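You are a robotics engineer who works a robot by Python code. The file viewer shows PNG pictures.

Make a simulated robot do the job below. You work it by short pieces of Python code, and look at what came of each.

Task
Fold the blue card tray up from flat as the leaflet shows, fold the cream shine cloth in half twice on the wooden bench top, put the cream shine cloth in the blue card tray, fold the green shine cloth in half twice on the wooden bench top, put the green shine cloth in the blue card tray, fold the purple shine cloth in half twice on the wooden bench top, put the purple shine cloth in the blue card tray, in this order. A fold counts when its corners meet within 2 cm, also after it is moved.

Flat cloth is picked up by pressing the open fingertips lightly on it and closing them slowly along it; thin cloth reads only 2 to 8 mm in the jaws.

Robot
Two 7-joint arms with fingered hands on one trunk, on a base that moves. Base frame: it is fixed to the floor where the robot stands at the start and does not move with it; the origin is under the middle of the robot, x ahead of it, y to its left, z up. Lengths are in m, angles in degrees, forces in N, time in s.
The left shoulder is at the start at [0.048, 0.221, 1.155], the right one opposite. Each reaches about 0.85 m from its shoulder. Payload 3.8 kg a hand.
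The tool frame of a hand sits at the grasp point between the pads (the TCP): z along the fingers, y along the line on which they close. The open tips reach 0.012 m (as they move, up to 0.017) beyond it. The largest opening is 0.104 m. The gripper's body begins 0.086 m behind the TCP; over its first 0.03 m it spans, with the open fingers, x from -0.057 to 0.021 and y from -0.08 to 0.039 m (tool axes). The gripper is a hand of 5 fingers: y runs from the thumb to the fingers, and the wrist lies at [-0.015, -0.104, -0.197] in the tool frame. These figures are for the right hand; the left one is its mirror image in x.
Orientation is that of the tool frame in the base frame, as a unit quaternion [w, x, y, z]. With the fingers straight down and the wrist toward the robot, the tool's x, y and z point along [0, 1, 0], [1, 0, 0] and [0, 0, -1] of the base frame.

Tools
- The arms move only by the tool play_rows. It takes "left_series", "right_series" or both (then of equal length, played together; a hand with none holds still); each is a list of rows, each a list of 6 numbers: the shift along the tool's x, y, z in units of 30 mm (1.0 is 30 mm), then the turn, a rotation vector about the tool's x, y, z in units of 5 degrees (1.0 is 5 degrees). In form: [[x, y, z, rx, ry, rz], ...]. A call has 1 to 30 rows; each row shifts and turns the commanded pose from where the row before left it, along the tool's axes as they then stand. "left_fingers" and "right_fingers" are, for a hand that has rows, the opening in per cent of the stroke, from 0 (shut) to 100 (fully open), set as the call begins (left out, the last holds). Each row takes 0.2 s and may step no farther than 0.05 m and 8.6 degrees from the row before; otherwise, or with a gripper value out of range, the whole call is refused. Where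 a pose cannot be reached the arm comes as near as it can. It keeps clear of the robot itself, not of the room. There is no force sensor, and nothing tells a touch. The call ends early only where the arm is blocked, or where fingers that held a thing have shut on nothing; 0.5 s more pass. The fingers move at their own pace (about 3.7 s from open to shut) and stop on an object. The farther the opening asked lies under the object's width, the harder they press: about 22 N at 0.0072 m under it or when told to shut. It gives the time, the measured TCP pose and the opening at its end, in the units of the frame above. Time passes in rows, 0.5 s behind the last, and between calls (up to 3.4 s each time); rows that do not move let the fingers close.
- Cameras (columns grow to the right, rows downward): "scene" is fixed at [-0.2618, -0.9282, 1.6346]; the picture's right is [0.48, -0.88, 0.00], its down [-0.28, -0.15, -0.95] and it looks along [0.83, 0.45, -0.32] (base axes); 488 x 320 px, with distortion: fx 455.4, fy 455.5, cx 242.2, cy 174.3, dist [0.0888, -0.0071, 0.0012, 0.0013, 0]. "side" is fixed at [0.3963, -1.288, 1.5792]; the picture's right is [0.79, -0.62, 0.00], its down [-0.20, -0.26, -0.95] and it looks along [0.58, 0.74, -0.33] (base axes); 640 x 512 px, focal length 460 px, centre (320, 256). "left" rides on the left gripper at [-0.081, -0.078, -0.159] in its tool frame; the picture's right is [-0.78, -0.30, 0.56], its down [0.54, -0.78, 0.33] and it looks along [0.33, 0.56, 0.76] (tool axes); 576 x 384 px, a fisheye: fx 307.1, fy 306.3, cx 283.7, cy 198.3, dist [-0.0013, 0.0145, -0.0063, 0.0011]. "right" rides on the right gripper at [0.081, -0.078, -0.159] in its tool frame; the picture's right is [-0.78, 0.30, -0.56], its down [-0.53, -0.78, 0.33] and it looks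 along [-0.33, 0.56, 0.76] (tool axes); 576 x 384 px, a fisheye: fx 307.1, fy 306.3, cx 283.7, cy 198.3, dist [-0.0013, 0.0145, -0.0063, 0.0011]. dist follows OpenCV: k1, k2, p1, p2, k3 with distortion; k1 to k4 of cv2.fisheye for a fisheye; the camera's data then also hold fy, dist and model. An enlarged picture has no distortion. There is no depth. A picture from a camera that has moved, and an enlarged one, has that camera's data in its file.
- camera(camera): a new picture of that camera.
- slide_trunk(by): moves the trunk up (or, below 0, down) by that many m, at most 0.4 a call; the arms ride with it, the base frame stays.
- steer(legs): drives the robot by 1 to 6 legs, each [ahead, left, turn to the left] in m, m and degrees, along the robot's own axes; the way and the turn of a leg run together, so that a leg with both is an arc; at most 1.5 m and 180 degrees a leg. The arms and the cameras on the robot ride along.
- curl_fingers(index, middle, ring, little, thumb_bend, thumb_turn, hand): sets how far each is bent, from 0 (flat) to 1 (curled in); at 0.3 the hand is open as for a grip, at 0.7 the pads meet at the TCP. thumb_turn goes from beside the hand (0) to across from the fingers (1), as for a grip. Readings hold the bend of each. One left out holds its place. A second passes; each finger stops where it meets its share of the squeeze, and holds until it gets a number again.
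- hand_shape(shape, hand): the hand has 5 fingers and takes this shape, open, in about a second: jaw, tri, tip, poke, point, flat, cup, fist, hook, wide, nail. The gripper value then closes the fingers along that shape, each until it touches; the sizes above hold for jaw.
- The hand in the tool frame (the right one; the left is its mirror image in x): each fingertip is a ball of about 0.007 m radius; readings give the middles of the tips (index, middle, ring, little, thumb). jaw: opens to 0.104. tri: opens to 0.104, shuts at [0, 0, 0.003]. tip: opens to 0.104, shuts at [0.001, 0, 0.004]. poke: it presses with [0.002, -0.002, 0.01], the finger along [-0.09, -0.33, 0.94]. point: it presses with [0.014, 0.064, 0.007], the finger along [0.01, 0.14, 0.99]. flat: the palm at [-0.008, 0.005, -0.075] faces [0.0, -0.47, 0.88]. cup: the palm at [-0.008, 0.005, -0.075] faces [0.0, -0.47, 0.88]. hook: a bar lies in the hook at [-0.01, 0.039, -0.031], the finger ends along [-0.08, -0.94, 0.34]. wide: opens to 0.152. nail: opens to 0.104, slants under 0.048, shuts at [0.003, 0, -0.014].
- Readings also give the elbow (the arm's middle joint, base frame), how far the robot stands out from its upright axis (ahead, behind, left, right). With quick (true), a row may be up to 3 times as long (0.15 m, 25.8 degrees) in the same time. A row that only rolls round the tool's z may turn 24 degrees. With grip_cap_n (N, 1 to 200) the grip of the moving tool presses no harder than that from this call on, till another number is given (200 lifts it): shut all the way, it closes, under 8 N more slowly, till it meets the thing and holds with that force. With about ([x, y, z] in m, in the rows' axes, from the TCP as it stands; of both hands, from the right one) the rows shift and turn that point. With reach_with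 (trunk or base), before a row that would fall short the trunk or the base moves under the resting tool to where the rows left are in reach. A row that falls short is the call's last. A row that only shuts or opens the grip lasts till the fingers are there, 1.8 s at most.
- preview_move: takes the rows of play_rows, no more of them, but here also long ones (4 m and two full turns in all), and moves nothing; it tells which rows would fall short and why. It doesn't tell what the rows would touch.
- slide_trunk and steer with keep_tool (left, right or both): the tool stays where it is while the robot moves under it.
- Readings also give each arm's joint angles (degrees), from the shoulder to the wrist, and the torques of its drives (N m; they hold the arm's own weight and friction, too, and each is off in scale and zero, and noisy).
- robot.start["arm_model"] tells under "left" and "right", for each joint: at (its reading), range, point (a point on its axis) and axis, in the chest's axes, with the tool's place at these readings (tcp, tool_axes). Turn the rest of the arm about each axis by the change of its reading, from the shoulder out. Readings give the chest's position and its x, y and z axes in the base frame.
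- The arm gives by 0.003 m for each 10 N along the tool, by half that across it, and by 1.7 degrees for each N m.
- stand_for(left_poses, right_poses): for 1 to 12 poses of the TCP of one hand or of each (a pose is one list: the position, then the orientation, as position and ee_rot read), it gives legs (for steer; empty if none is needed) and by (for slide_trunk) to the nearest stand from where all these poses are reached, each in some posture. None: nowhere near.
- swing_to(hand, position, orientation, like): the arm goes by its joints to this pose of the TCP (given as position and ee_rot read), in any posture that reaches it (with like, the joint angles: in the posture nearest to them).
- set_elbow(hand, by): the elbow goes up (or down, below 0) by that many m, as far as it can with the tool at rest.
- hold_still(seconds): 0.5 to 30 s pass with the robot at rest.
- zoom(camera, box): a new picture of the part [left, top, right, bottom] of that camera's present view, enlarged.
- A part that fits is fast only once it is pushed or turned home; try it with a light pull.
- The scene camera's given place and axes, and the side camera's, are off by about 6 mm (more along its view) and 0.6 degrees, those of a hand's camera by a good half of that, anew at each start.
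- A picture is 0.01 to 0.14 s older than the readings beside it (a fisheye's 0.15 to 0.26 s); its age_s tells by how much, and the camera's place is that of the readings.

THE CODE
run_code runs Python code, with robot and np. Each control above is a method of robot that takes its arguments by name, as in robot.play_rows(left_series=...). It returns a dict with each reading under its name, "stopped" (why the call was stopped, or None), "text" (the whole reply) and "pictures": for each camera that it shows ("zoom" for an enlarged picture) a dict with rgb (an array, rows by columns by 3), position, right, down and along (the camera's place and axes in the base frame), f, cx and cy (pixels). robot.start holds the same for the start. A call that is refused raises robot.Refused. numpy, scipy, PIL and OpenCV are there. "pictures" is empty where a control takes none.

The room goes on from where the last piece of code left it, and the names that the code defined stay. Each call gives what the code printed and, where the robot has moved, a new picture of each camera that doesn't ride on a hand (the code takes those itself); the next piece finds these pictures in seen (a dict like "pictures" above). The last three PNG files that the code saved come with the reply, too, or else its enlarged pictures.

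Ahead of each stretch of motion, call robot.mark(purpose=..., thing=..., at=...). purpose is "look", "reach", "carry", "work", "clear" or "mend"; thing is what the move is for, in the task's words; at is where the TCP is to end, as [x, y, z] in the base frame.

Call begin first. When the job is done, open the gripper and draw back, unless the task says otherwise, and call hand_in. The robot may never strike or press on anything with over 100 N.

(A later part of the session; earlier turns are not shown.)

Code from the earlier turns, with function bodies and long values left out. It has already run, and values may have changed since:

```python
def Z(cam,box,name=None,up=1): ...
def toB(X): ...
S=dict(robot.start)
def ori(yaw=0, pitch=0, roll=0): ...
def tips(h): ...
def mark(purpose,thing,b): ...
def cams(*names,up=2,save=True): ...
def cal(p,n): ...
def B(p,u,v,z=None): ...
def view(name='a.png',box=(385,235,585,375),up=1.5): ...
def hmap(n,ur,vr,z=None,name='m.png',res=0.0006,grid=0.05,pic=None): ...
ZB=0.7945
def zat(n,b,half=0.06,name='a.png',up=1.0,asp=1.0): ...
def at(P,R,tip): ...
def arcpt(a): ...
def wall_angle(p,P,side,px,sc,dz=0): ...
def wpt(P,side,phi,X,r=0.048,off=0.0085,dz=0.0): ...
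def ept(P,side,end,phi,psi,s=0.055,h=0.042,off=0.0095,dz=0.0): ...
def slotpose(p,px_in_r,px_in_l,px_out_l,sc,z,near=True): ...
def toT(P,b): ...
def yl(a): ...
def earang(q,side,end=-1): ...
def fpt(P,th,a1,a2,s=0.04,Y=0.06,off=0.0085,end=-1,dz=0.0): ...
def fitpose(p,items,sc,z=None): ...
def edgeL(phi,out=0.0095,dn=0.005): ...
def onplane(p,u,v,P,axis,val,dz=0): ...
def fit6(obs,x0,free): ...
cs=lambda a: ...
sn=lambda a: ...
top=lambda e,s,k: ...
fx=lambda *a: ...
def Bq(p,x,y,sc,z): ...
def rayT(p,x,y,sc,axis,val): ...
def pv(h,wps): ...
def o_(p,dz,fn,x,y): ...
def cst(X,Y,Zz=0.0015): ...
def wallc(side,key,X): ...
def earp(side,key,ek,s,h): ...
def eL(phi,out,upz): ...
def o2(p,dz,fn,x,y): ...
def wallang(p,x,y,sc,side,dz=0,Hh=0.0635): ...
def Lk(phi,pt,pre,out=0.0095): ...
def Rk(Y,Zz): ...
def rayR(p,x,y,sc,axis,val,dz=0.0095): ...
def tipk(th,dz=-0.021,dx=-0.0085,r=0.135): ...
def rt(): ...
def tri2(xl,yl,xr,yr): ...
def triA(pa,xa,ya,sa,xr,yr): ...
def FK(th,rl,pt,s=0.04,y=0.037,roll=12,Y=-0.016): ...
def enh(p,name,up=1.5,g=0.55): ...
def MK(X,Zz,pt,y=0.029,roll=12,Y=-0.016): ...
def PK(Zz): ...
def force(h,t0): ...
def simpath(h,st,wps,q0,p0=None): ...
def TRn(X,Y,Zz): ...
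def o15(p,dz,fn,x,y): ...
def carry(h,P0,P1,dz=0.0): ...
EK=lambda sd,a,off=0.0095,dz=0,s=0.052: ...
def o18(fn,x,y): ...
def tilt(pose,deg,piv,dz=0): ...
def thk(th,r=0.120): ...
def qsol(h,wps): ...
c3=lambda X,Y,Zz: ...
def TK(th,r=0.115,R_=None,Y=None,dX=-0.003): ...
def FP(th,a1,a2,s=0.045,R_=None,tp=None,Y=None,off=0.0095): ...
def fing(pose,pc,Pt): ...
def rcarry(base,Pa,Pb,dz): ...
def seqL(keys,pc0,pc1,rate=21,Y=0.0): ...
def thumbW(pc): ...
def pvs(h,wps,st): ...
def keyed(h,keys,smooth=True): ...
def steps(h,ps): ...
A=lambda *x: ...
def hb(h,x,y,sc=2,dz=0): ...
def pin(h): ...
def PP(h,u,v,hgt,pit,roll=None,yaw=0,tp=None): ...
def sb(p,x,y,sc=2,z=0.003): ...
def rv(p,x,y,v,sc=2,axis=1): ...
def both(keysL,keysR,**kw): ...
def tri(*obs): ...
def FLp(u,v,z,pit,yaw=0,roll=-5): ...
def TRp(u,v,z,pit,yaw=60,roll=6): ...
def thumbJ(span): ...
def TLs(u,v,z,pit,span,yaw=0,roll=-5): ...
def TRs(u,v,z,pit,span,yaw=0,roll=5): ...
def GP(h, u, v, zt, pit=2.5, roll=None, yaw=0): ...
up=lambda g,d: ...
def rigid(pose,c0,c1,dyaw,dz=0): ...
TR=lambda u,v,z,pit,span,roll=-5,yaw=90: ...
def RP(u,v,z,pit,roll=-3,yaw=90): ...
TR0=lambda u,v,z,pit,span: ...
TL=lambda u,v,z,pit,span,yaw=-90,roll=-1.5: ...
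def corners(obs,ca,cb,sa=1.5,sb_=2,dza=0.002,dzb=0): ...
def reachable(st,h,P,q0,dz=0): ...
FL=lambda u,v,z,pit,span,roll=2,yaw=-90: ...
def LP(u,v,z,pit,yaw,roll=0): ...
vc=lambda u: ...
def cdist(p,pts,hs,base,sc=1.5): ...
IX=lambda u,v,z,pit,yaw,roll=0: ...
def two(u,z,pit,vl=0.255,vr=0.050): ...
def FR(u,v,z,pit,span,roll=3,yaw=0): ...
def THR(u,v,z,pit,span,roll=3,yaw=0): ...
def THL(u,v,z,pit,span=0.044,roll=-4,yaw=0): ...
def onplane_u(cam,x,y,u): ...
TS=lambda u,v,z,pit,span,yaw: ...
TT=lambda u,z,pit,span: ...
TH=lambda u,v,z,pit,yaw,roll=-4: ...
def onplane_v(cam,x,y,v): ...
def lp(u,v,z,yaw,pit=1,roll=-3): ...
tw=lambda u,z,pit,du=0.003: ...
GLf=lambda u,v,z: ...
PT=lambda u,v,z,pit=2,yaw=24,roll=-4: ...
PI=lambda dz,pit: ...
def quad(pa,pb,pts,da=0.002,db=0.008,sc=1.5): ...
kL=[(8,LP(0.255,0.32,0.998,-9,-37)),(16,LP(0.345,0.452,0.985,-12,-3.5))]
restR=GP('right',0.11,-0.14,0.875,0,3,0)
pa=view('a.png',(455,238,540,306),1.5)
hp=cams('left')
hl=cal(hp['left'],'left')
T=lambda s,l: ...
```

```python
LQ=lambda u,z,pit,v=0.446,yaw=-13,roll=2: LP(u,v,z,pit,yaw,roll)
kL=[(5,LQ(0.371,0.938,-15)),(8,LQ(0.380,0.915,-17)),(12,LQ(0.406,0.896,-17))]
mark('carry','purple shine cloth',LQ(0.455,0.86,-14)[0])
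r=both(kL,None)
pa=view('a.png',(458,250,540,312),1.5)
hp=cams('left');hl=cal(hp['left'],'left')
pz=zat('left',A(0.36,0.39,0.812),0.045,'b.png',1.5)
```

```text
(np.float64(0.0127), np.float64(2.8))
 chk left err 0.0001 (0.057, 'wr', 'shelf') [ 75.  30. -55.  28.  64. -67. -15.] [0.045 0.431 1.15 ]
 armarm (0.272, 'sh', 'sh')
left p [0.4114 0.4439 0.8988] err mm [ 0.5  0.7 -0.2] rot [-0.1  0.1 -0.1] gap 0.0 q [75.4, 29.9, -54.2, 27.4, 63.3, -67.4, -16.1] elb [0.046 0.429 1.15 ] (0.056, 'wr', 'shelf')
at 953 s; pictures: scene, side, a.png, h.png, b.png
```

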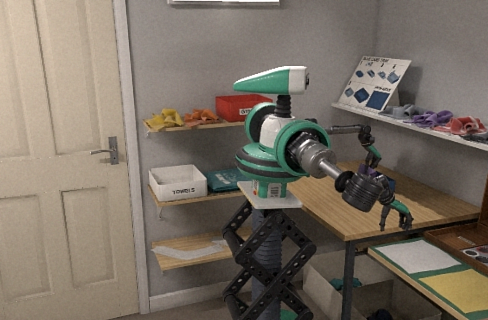

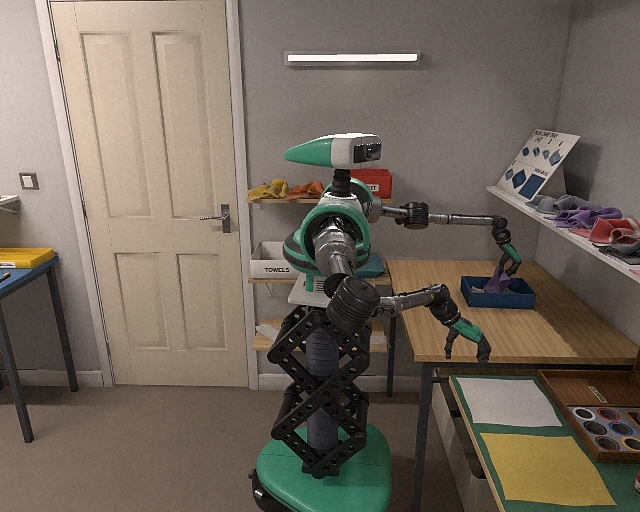

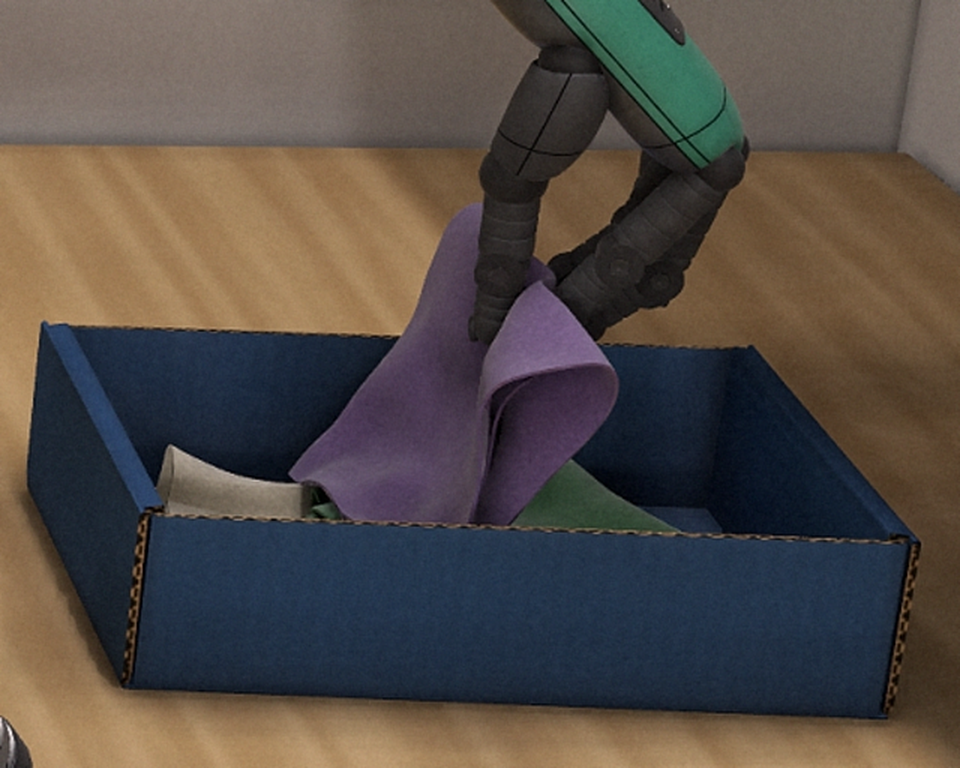

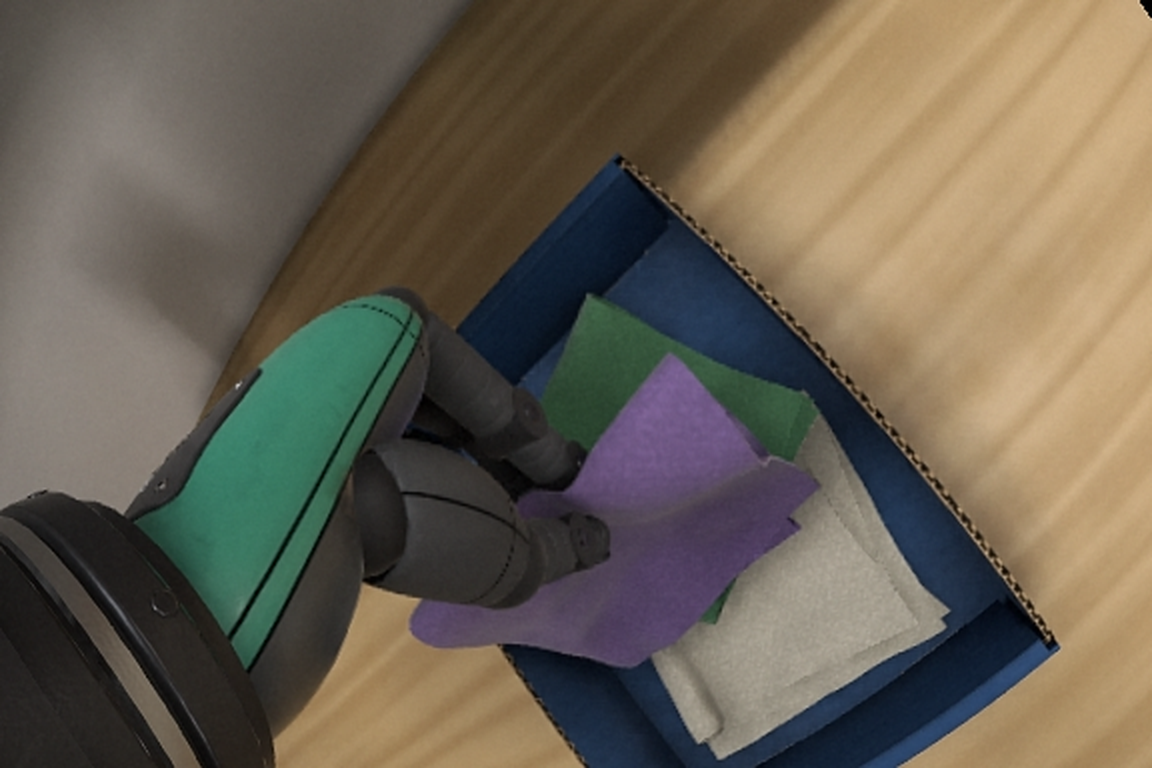

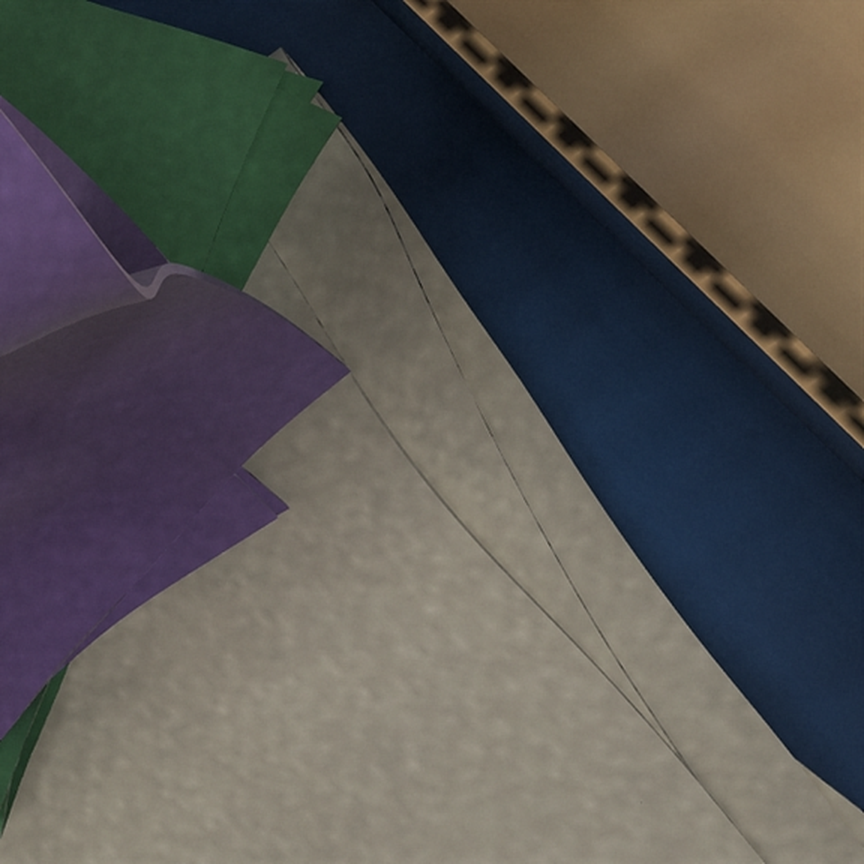

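```python
ref={'RB':B(pz,350/1.5,371/1.5,0.817),'in':B(pz,288/1.5,508/1.5,0.814)};print(ref)
kL=[(4,LQ(0.428,0.879,-11)),(7,LQ(0.442,0.868,-6))]
r=both(kL,None)
pa=view('a.png',(458,250,540,312),1.5)
hp=cams('left');hl=cal(hp['left'],'left')
pz=zat('left',A(0.372,0.39,0.812),0.04,'b.png',1.5)
print(tips('left').round(3))
```

```text
{'RB': array([0.3645, 0.3897, 0.817 ]), 'in': array([0.3575, 0.4074, 0.814 ])}
(np.float64(0.008), np.float64(2.0))
 chk left err 0.0001 (0.057, 'wr', 'shelf') [ 73.  27. -51.  20.  66. -52. -23.] [0.048 0.416 1.14 ]
 armarm (0.272, 'sh', 'sh')
left p [0.4459 0.4434 0.8719] err mm [-0.3  0.1 -0. ] rot [0.3 0.1 0. ] gap 0.0 q [72.9, 27.2, -50.3, 21.2, 65.4, -52.7, -22.3] elb [0.047 0.418 1.139] (0.073, 'wr', 'shelf')
[[0.447 0.437 0.867]
 [0.449 0.453 0.868]
 [0.451 0.47  0.873]
 [0.497 0.476 0.881]
 [0.436 0.447 0.869]]
at 955 s; pictures: scene, side, a.png, h.png, b.png
```

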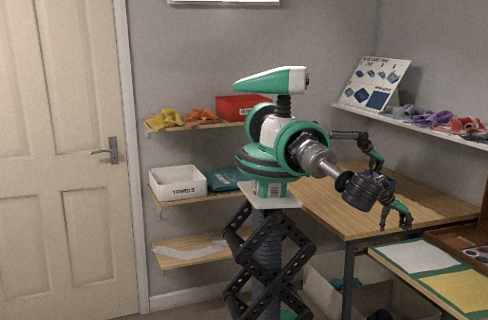

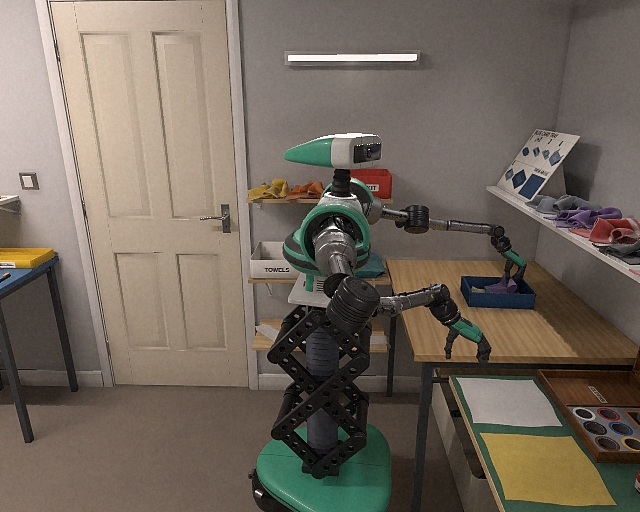

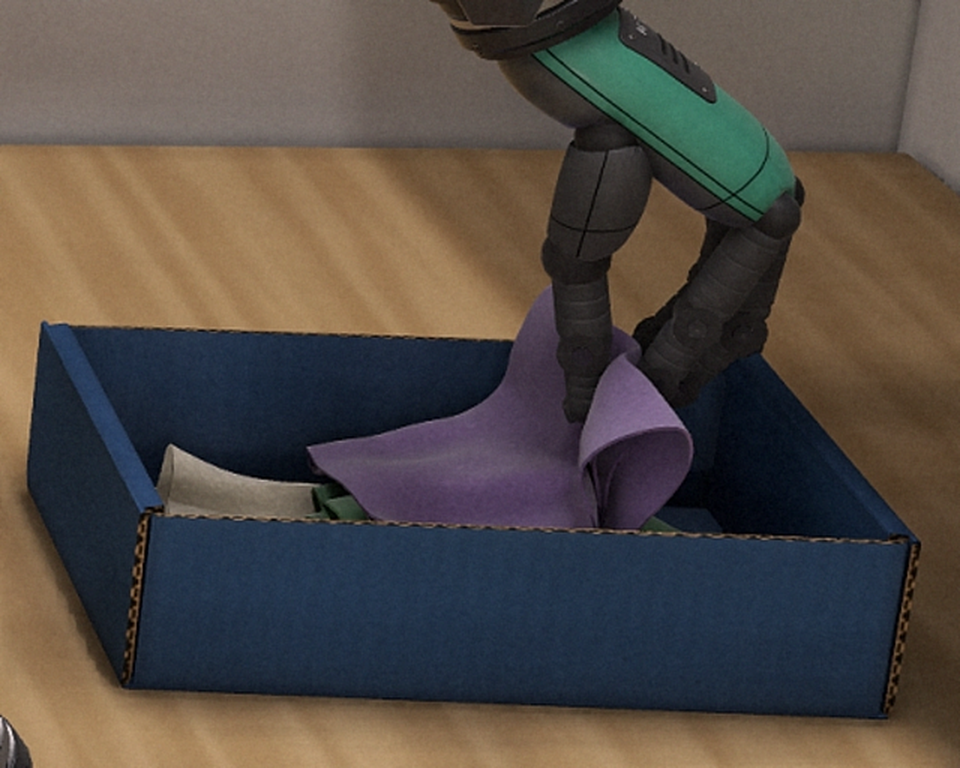

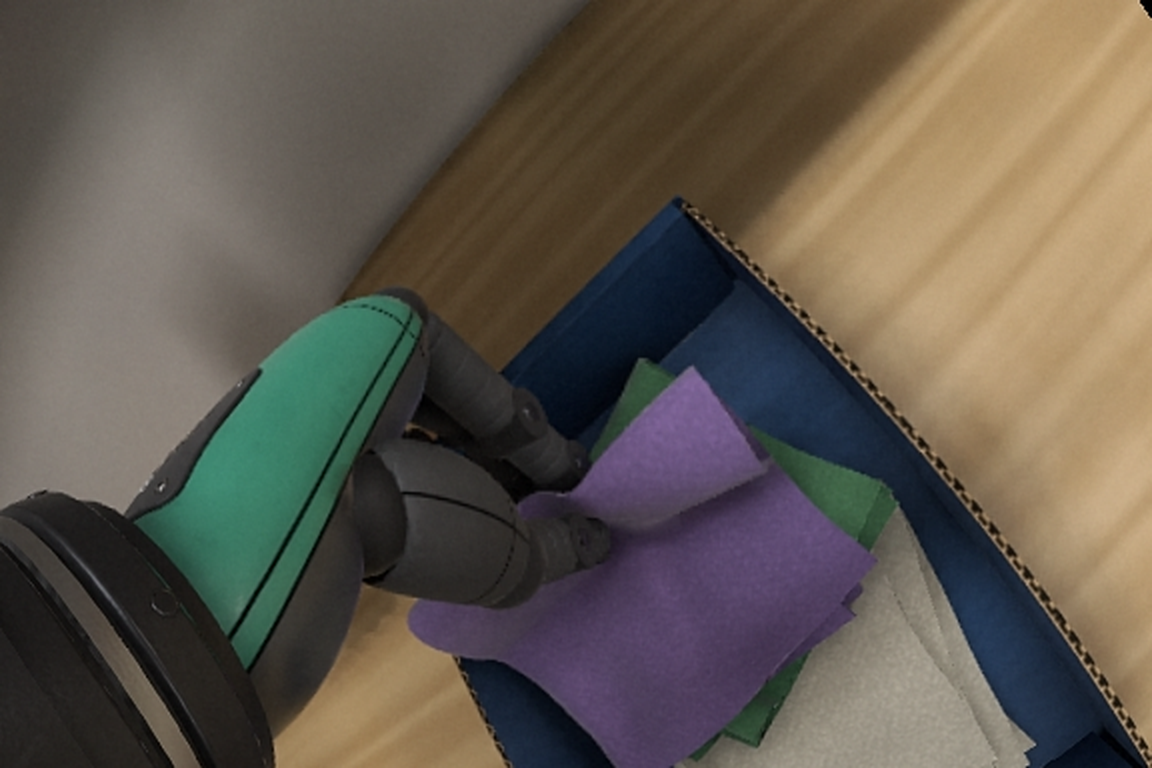

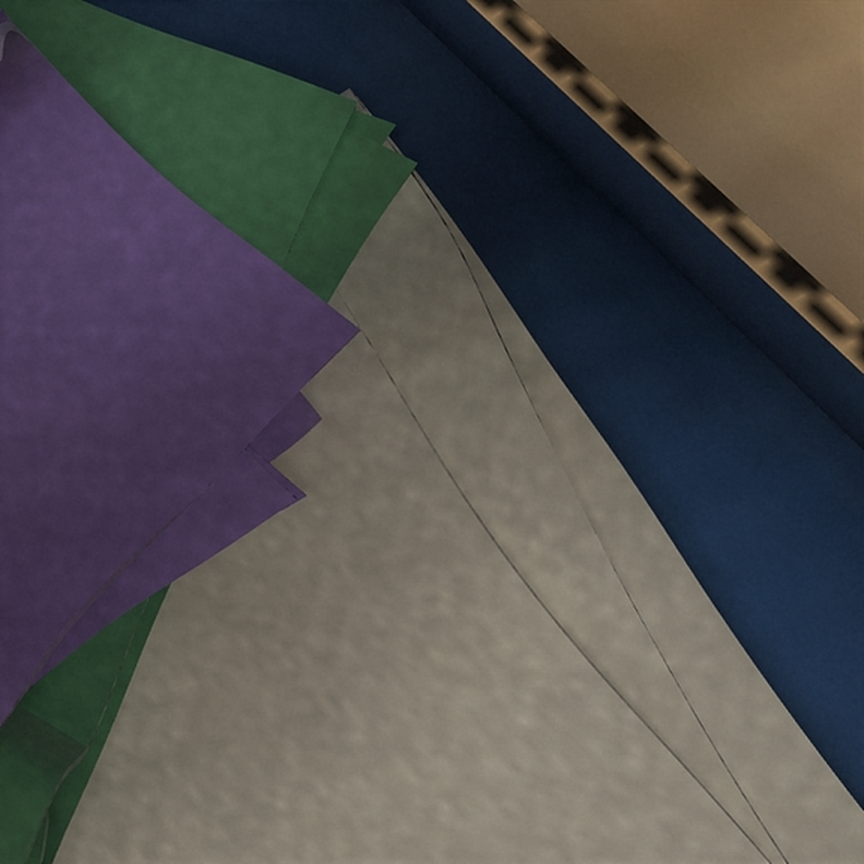

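```python
cdist(pz,{'RB':(360,330),'RT':(297,496),'LT':(305,495),'LB':(322,418)},[0.006,0.004,0.002,0.0],0.8135)
TQ=lambda u,z,pit,span,v=0.447: TL(u,v,z,pit,span,-13,2)
kL=[(3,TQ(0.440,0.863,3,0.028)),(7,TQ(0.447,0.861,14,0.036))]
mark('clear','purple shine cloth',TQ(0.43,0.90,12,0.036)[0])
r=both(kL,None,lf=15)
print(tips('left').round(3))
pa=view('a.png',(458,250,540,312),1.5)
hp=cams('left');hl=cal(hp['left'],'left')
pz=zat('left',A(0.378,0.39,0.812),0.04,'b.png',1.5)
```

```text
RB [0.3754 0.3859 0.8195]
RT [0.3663 0.4047 0.8175]
LT [0.3659 0.4042 0.8155]
LB [0.371  0.3968 0.8135]
{'RBRT': (0.021, 0.0209), 'RBLT': (0.021, 0.0206), 'RBLB': (0.0132, 0.0117), 'RTLT': (0.0021, 0.0006), 'RTLB': (0.01, 0.0092), 'LTLB': (0.0092, 0.009)}
(np.float64(0.0037), np.float64(3.4))
 chk left err 0.0 (0.081, 'wr', 'shelf') [ 56.  39. -45.  47.  68. -33. -16.] [-0.004  0.479  1.09 ]
 armarm (0.272, 'sh', 'sh')
left p [0.4646 0.4437 0.8687] err mm [ 0.5  0.8 -0.3] rot [ 0.   0.1 -0.1] gap 0.0224 q [57.7, 40.4, -48.4, 46.7, 70.1, -32.0, -15.6] elb [-0.003  0.481  1.093] (0.124, 'palm2', 'bench')
[[0.481 0.434 0.869]
 [0.486 0.45  0.87 ]
 [0.488 0.467 0.875]
 [0.49  0.481 0.888]
 [0.446 0.448 0.86 ]]
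at 957 s; pictures: scene, side, a.png, h.png, b.png
```

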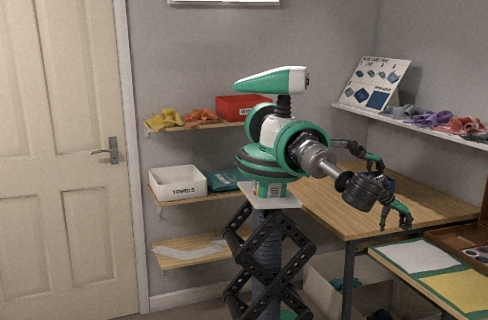

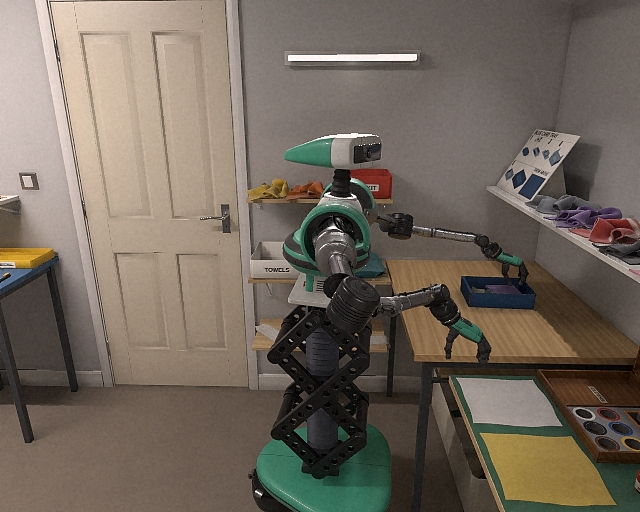

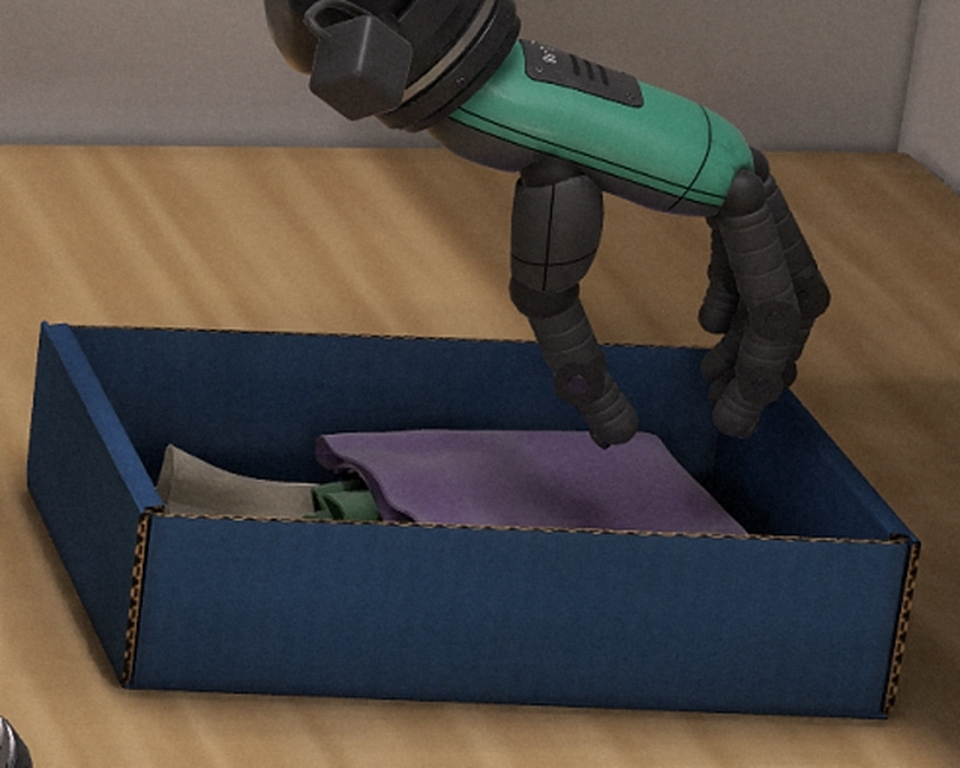

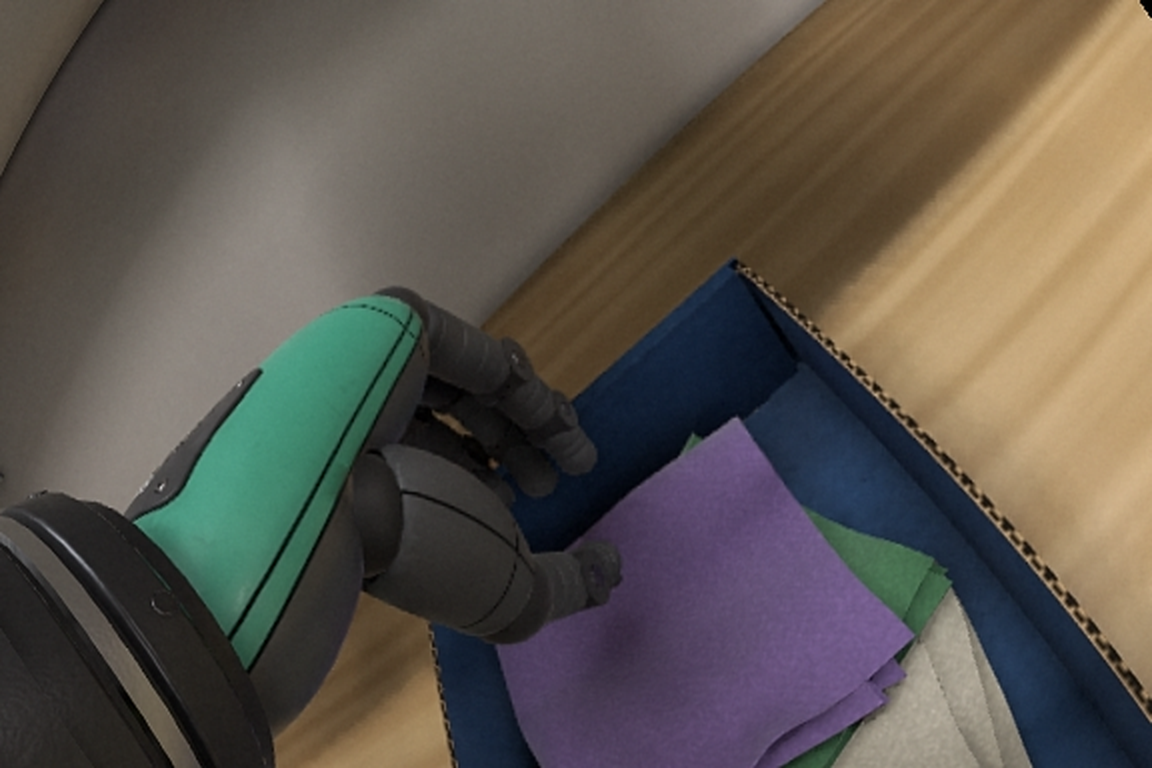

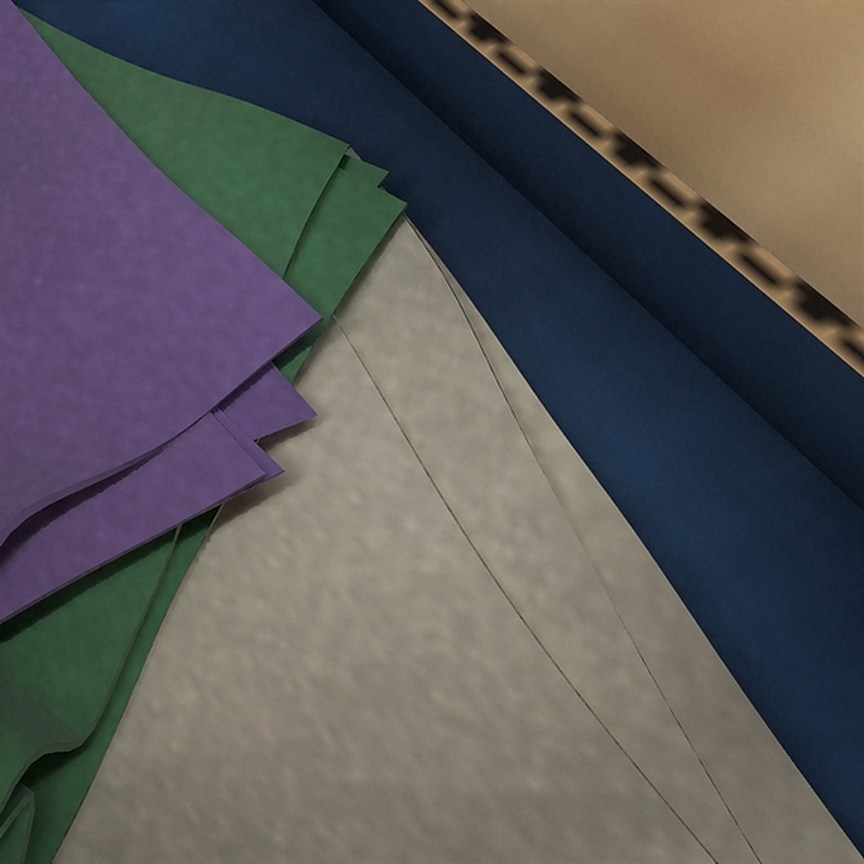

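```python
pzA=pz
cdist(pz,{'RB':(322,319),'RT':(267,474),'LT':(284,472),'LB':(317,414)},[0.006,0.004,0.002,0.0],0.8135)
kL=[(3,TQ(0.444,0.878,12,0.036)),(10,(A(0.385,0.452,0.90),ori(-10,-2,0)))]
r=both(kL,None)
pa=view('a.png',(458,250,540,312),1.5)
hp=cams('left');hl=cal(hp['left'],'left')
pz=zat('left',A(0.378,0.39,0.812),0.03,'b.png',1.5)
```

```text
RB [0.3799 0.3873 0.8195]
RT [0.3705 0.4058 0.8175]
LT [0.3702 0.4041 0.8155]
LB [0.3735 0.3963 0.8135]
{'RBRT': (0.0208, 0.0207), 'RBLT': (0.0199, 0.0194), 'RBLB': (0.0125, 0.011), 'RTLT': (0.0026, 0.0017), 'RTLB': (0.0108, 0.01), 'LTLB': (0.0088, 0.0086)}
(np.float64(0.0153), np.float64(2.7))
 chk left err 0.0001 (0.08, 'elb', 'upper') [ 58.  53. -51.  68.  65. -54.   4.] [-0.034  0.532  1.117]
 armarm (0.272, 'sh', 'sh')
left p [0.3851 0.4526 0.8995] err mm [ 0.1  0.6 -0.5] rot [ 0.1 -0.2  0. ] gap 0.0224 q [56.7, 52.9, -50.2, 68.0, 64.5, -54.2, 4.0] elb [-0.035  0.532  1.115] (0.08, 'elb', 'upper')
at 959 s; pictures: scene, side, a.png, h.png, b.png
```

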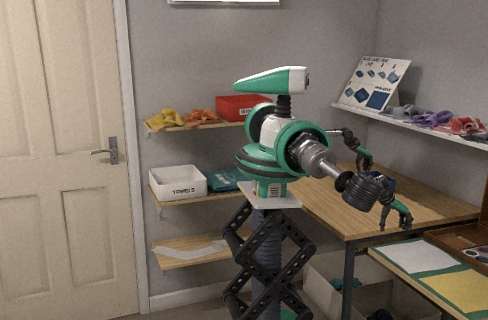

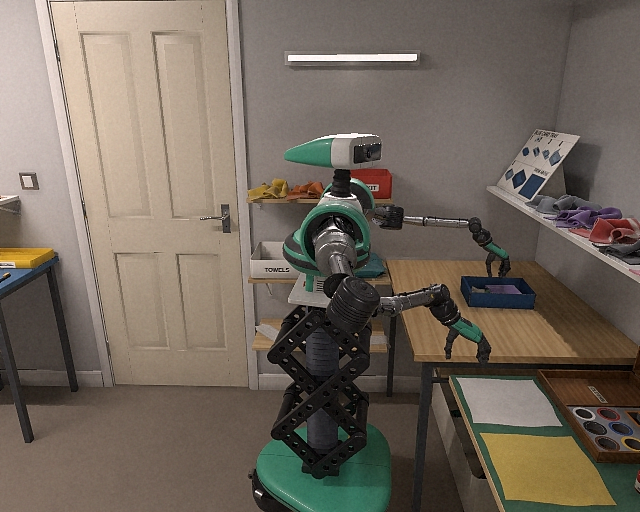

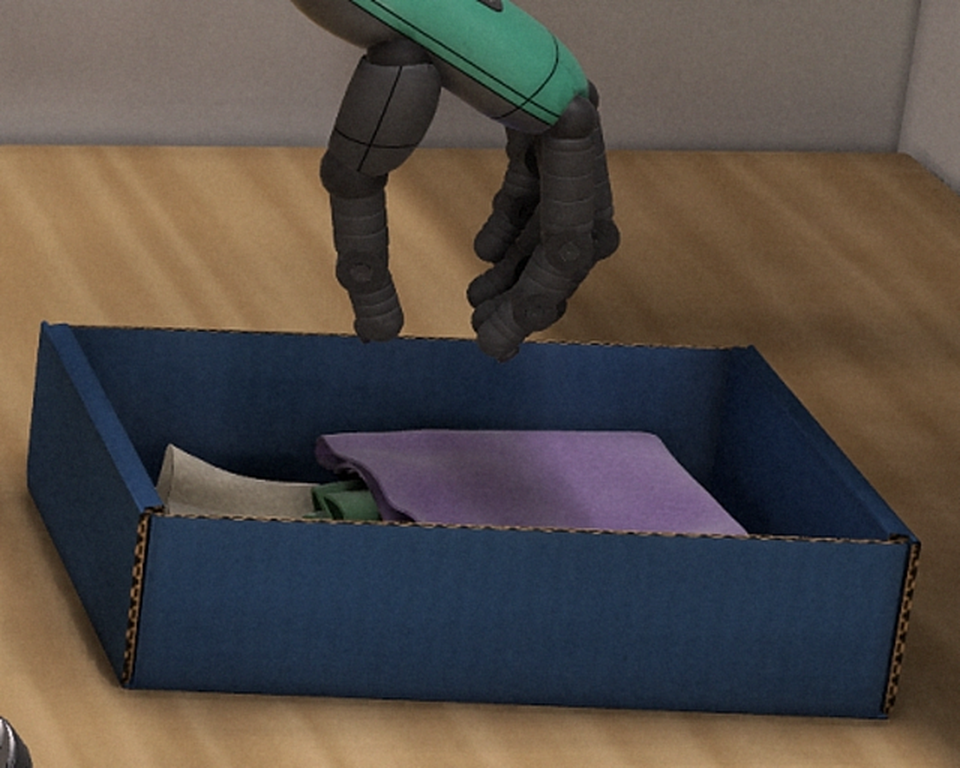

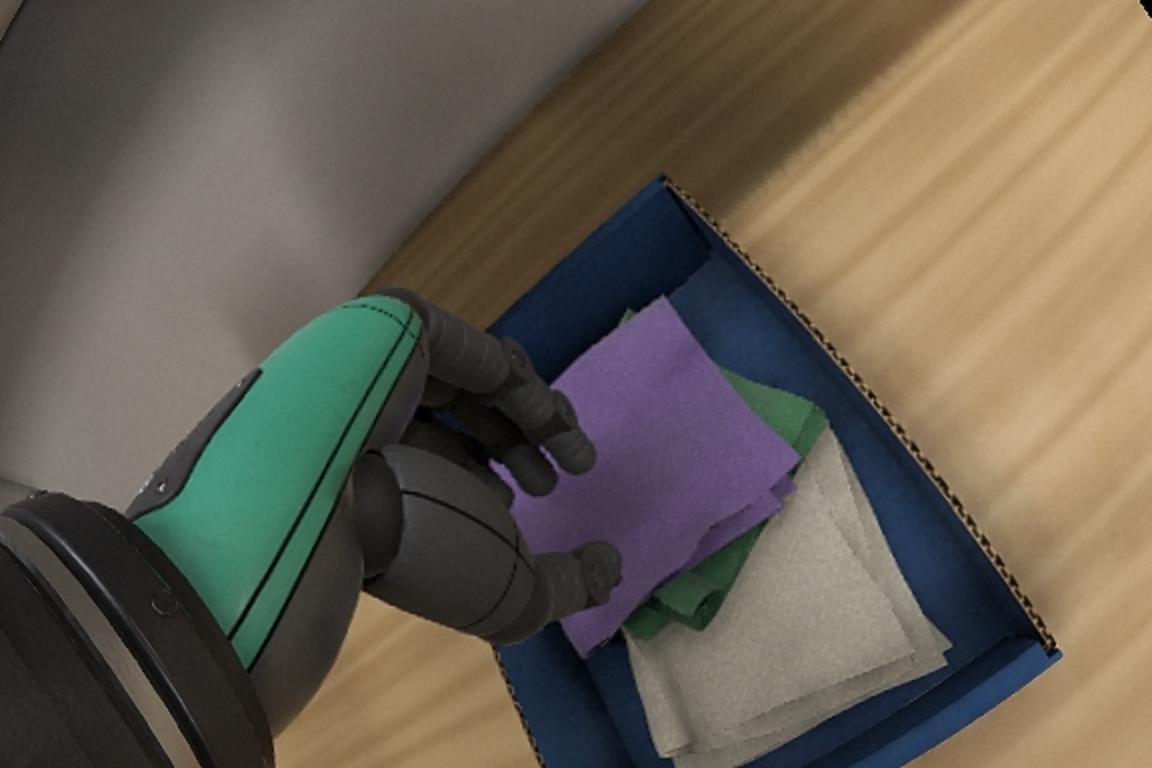

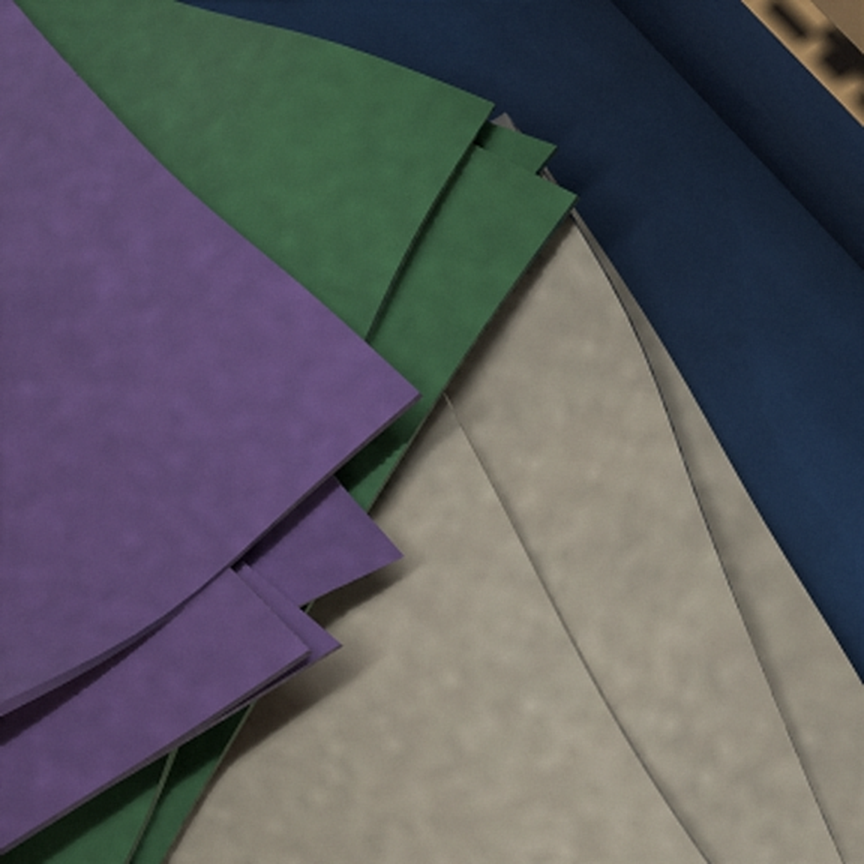

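```python
pzB=pz
print(toB(pzA['position']).round(3),toB(pzB['position']).round(3))
Cp=quad(pzA,pzB,{'RB':((322,319),(420,396)),'RT':((267,474),(311,655)),'LT':((284,472),(342,646)),'LB':((317,414),(403,556))},0.002,0.002)
Cg=quad(pzA,pzB,{'g1':((350,145),(494,104)),'g2':((389,173),(556,146)),'g3':((406,203),(577,197))},0.002,0.002)
cdist(pzB,{'RB':(420,396),'RT':(311,655),'LT':(342,646),'LB':(403,556)},[Cp[k][2]+0.002 for k in['RB','RT','LT','LB']],0)
pc1=zat('left',A(0.292,0.395,0.805),0.025,'a.png',1.5)
pc2=zat('left',A(0.305,0.495,0.815),0.03,'c.png',1.5)
hmap('left',(0.25,0.55),(0.33,0.57),0.82,'m2.png',0.0004,0.02)
```

```text
[0.333 0.384 1.002] [0.298 0.384 1.062]
RB [0.3978 0.3889 0.7482]
RT [0.383  0.4129 0.7541]
LT [0.3818 0.4102 0.755 ]
LB [0.3885 0.4008 0.7421]
{'RBRT': 0.0288, 'RBLT': 0.0275, 'RBLB': 0.0163, 'RTLT': 0.0031, 'RTLB': 0.0179, 'LTLB': 0.0173}
g1 [0.4149 0.3642 0.753 ]
g2 [0.409  0.3628 0.7493]
g3 [0.404  0.3647 0.7485]
{'g1g2': 0.0071, 'g1g3': 0.0118, 'g2g3': 0.0054}
RB [0.3978 0.3893 0.7502]
RT [0.383  0.4128 0.7561]
LT [0.3817 0.4099 0.757 ]
LB [0.3885 0.4009 0.7441]
{'RBRT': (0.0284, 0.0278), 'RBLT': (0.0271, 0.0262), 'RBLB': (0.0161, 0.0149), 'RTLT': (0.0033, 0.0031), 'RTLB': (0.0178, 0.0131), 'LTLB': (0.0172, 0.0113)}
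at 959 s; pictures: a.png, c.png, m2.png
```

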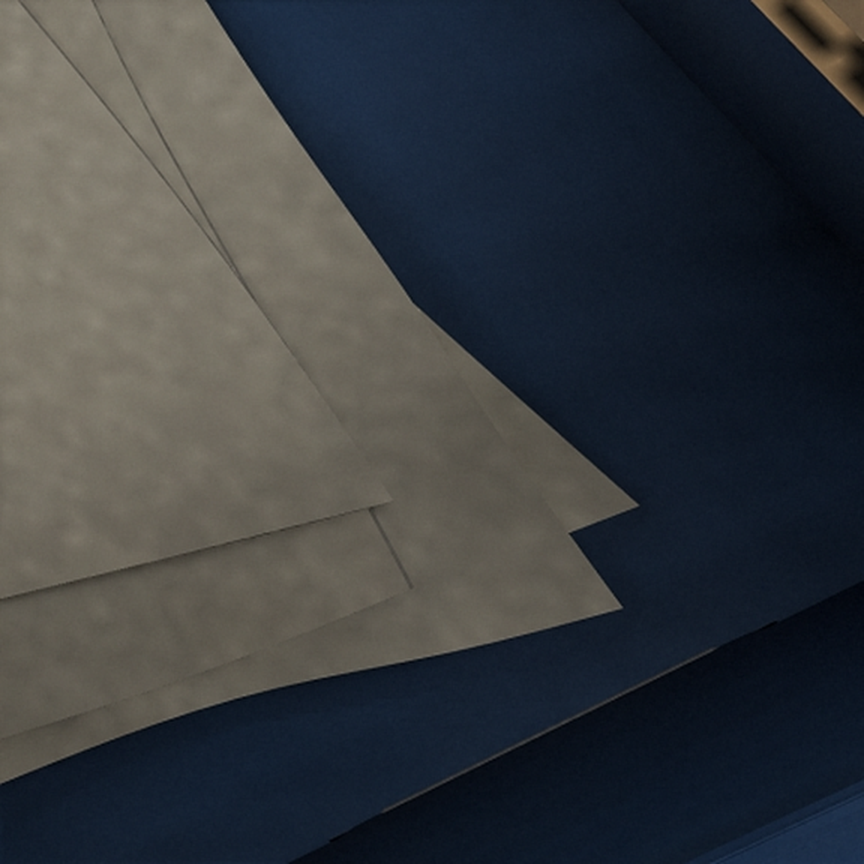

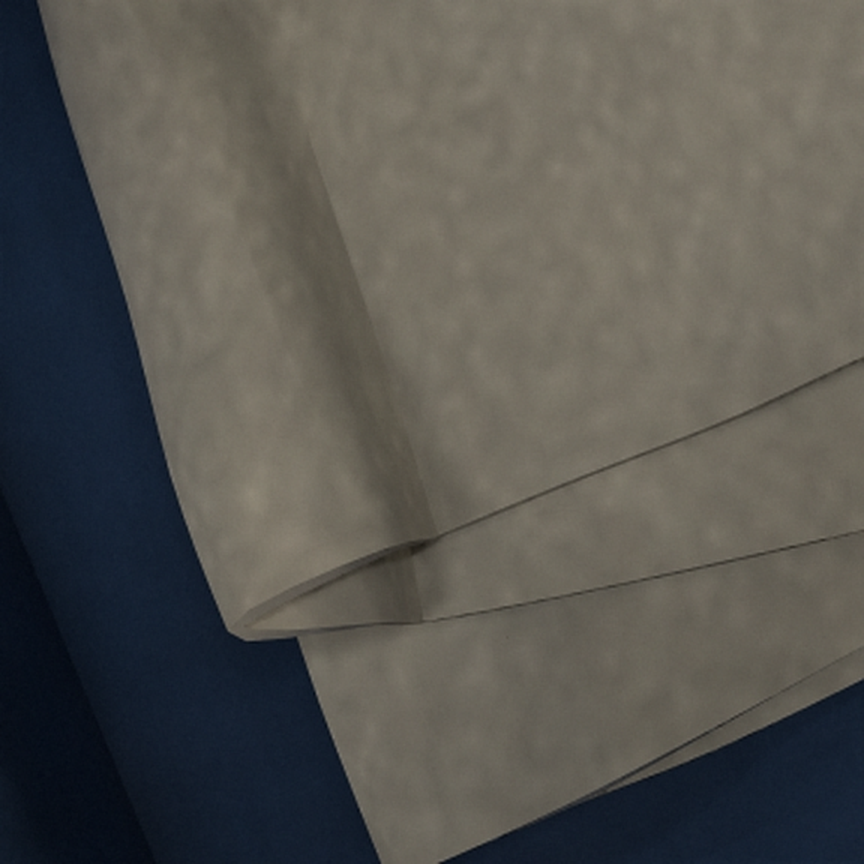

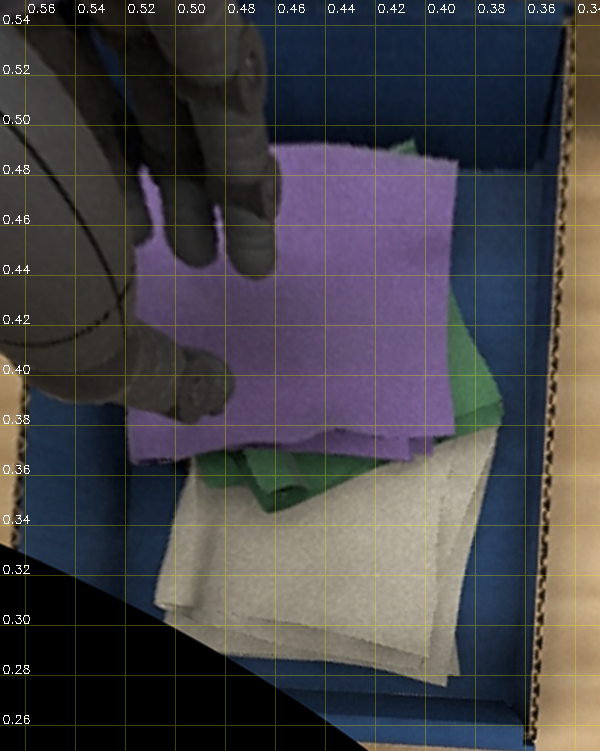

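```python
cdist(pzB,{'RB':(420,396),'RT':(311,655),'LT':(342,646),'LB':(403,556)},[0.006,0.004,0.002,0.0],0.8135)
cdist(pc1,{'a':(392,501),'b':(412,588),'c':(622,608),'d':(639,505)},[0.0065,0.0045,0.0025,0.001],ZB+0.0045)
p2=view('a.png',(480,278,510,298),1.5)
p3=zat('left',A(0.372,0.50,0.835),0.03,'b.png',1.5)
print('RF',tri((pa,320/1.5,440/1.5,0),(hl,586/2,657/2,0.002)))
print([onplane_v(pa,x/1.5,y/1.5,0.508) for x,y in[(330,435),(380,432),(430,430),(540,431),(655,433)]])
```

```text
RB [0.3756 0.3882 0.8195]
RT [0.3659 0.4071 0.8175]
LT [0.3656 0.405  0.8155]
LB [0.3687 0.3972 0.8135]
{'RBRT': (0.0213, 0.0212), 'RBLT': (0.02, 0.0196), 'RBLB': (0.0129, 0.0114), 'RTLT': (0.0029, 0.0021), 'RTLB': (0.011, 0.0102), 'LTLB': (0.0086, 0.0084)}
a [0.2862 0.3999 0.8055]
b [0.281  0.4031 0.8035]
c [0.2734 0.3923 0.8015]
d [0.2779 0.3863 0.8   ]
{'ab': (0.0065, 0.0062), 'ac': (0.0154, 0.0148), 'ad': (0.0168, 0.0159), 'bc': (0.0133, 0.0132), 'bd': (0.0175, 0.0171), 'cd': (0.0077, 0.0075)}
RF [0.3652 0.5088 0.829 ]
[array([0.3725, 0.508 , 0.8313]), array([0.3901, 0.508 , 0.8327]), array([0.4077, 0.508 , 0.8337]), array([0.4467, 0.508 , 0.8337]), array([0.4874, 0.508 , 0.8334])]
at 959 s; pictures: a.png, b.png
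```

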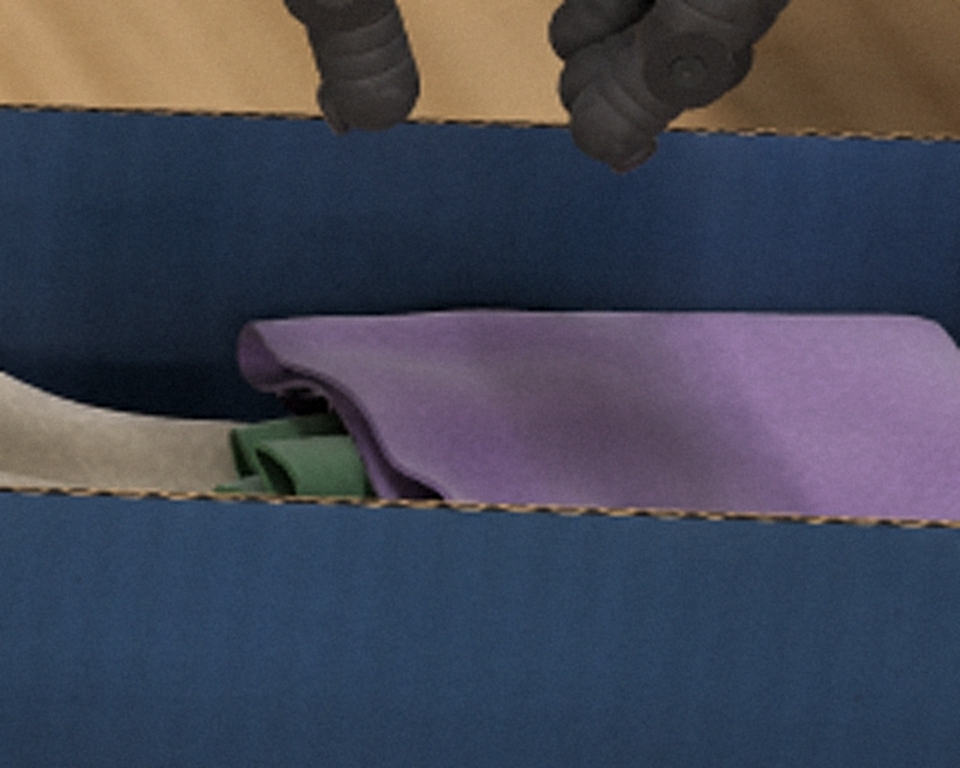

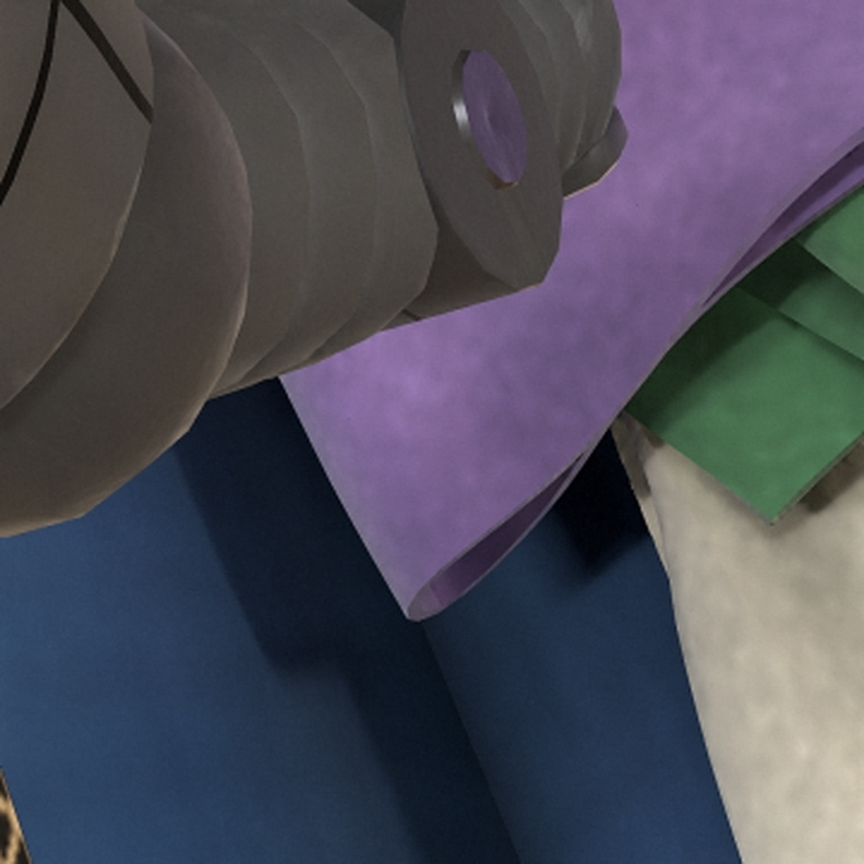

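```python
thL=np.array(S['left_fingertips'][4]);print(thL)
TP=lambda u,v,z,pit=16,yaw=-32,roll=0: at(A(u,v,z),ori(yaw,pit,roll),thL)
mark('mend','purple shine cloth',TP(0.386,0.488,0.84)[0])
r=both([(5,TP(0.383,0.484,0.872,10,-27)),(10,TP(0.386,0.486,0.849))],None)
print(tips('left').round(4))
p2=view('a.png',(480,278,510,298),1.5)
pz=zat('left',A(0.378,0.395,0.815),0.025,'b.png',1.5)
p3=zat('left',A(0.38,0.485,0.835),0.035,'c.png',1.5)
```

```text
[-0.0004 -0.0201  0.0035]
(np.float64(0.0088), np.float64(5.1))
 chk left err 0.0001 (0.078, 'elb', 'upper') [ 47.  47. -35.  48. 101. -45. -59.] [-0.04   0.515  1.081]
 armarm (0.272, 'sh', 'sh')
left p [0.4017 0.4774 0.8572] err mm [-0.1  0.8 -0.7] rot [-0.3  0.2 -0.1] gap 0.0224 q [47.1, 46.5, -33.7, 47.9, 100.1, -45.5, -59.5] elb [-0.04   0.513  1.079] (0.096, 'elb', 'upper')
[[0.4139 0.4628 0.8586]
 [0.4239 0.4766 0.8587]
 [0.4317 0.4918 0.8628]
 [0.438  0.5048 0.8758]
 [0.3859 0.4868 0.8483]]
at 961 s; pictures: scene, side, a.png, b.png, c.png
```

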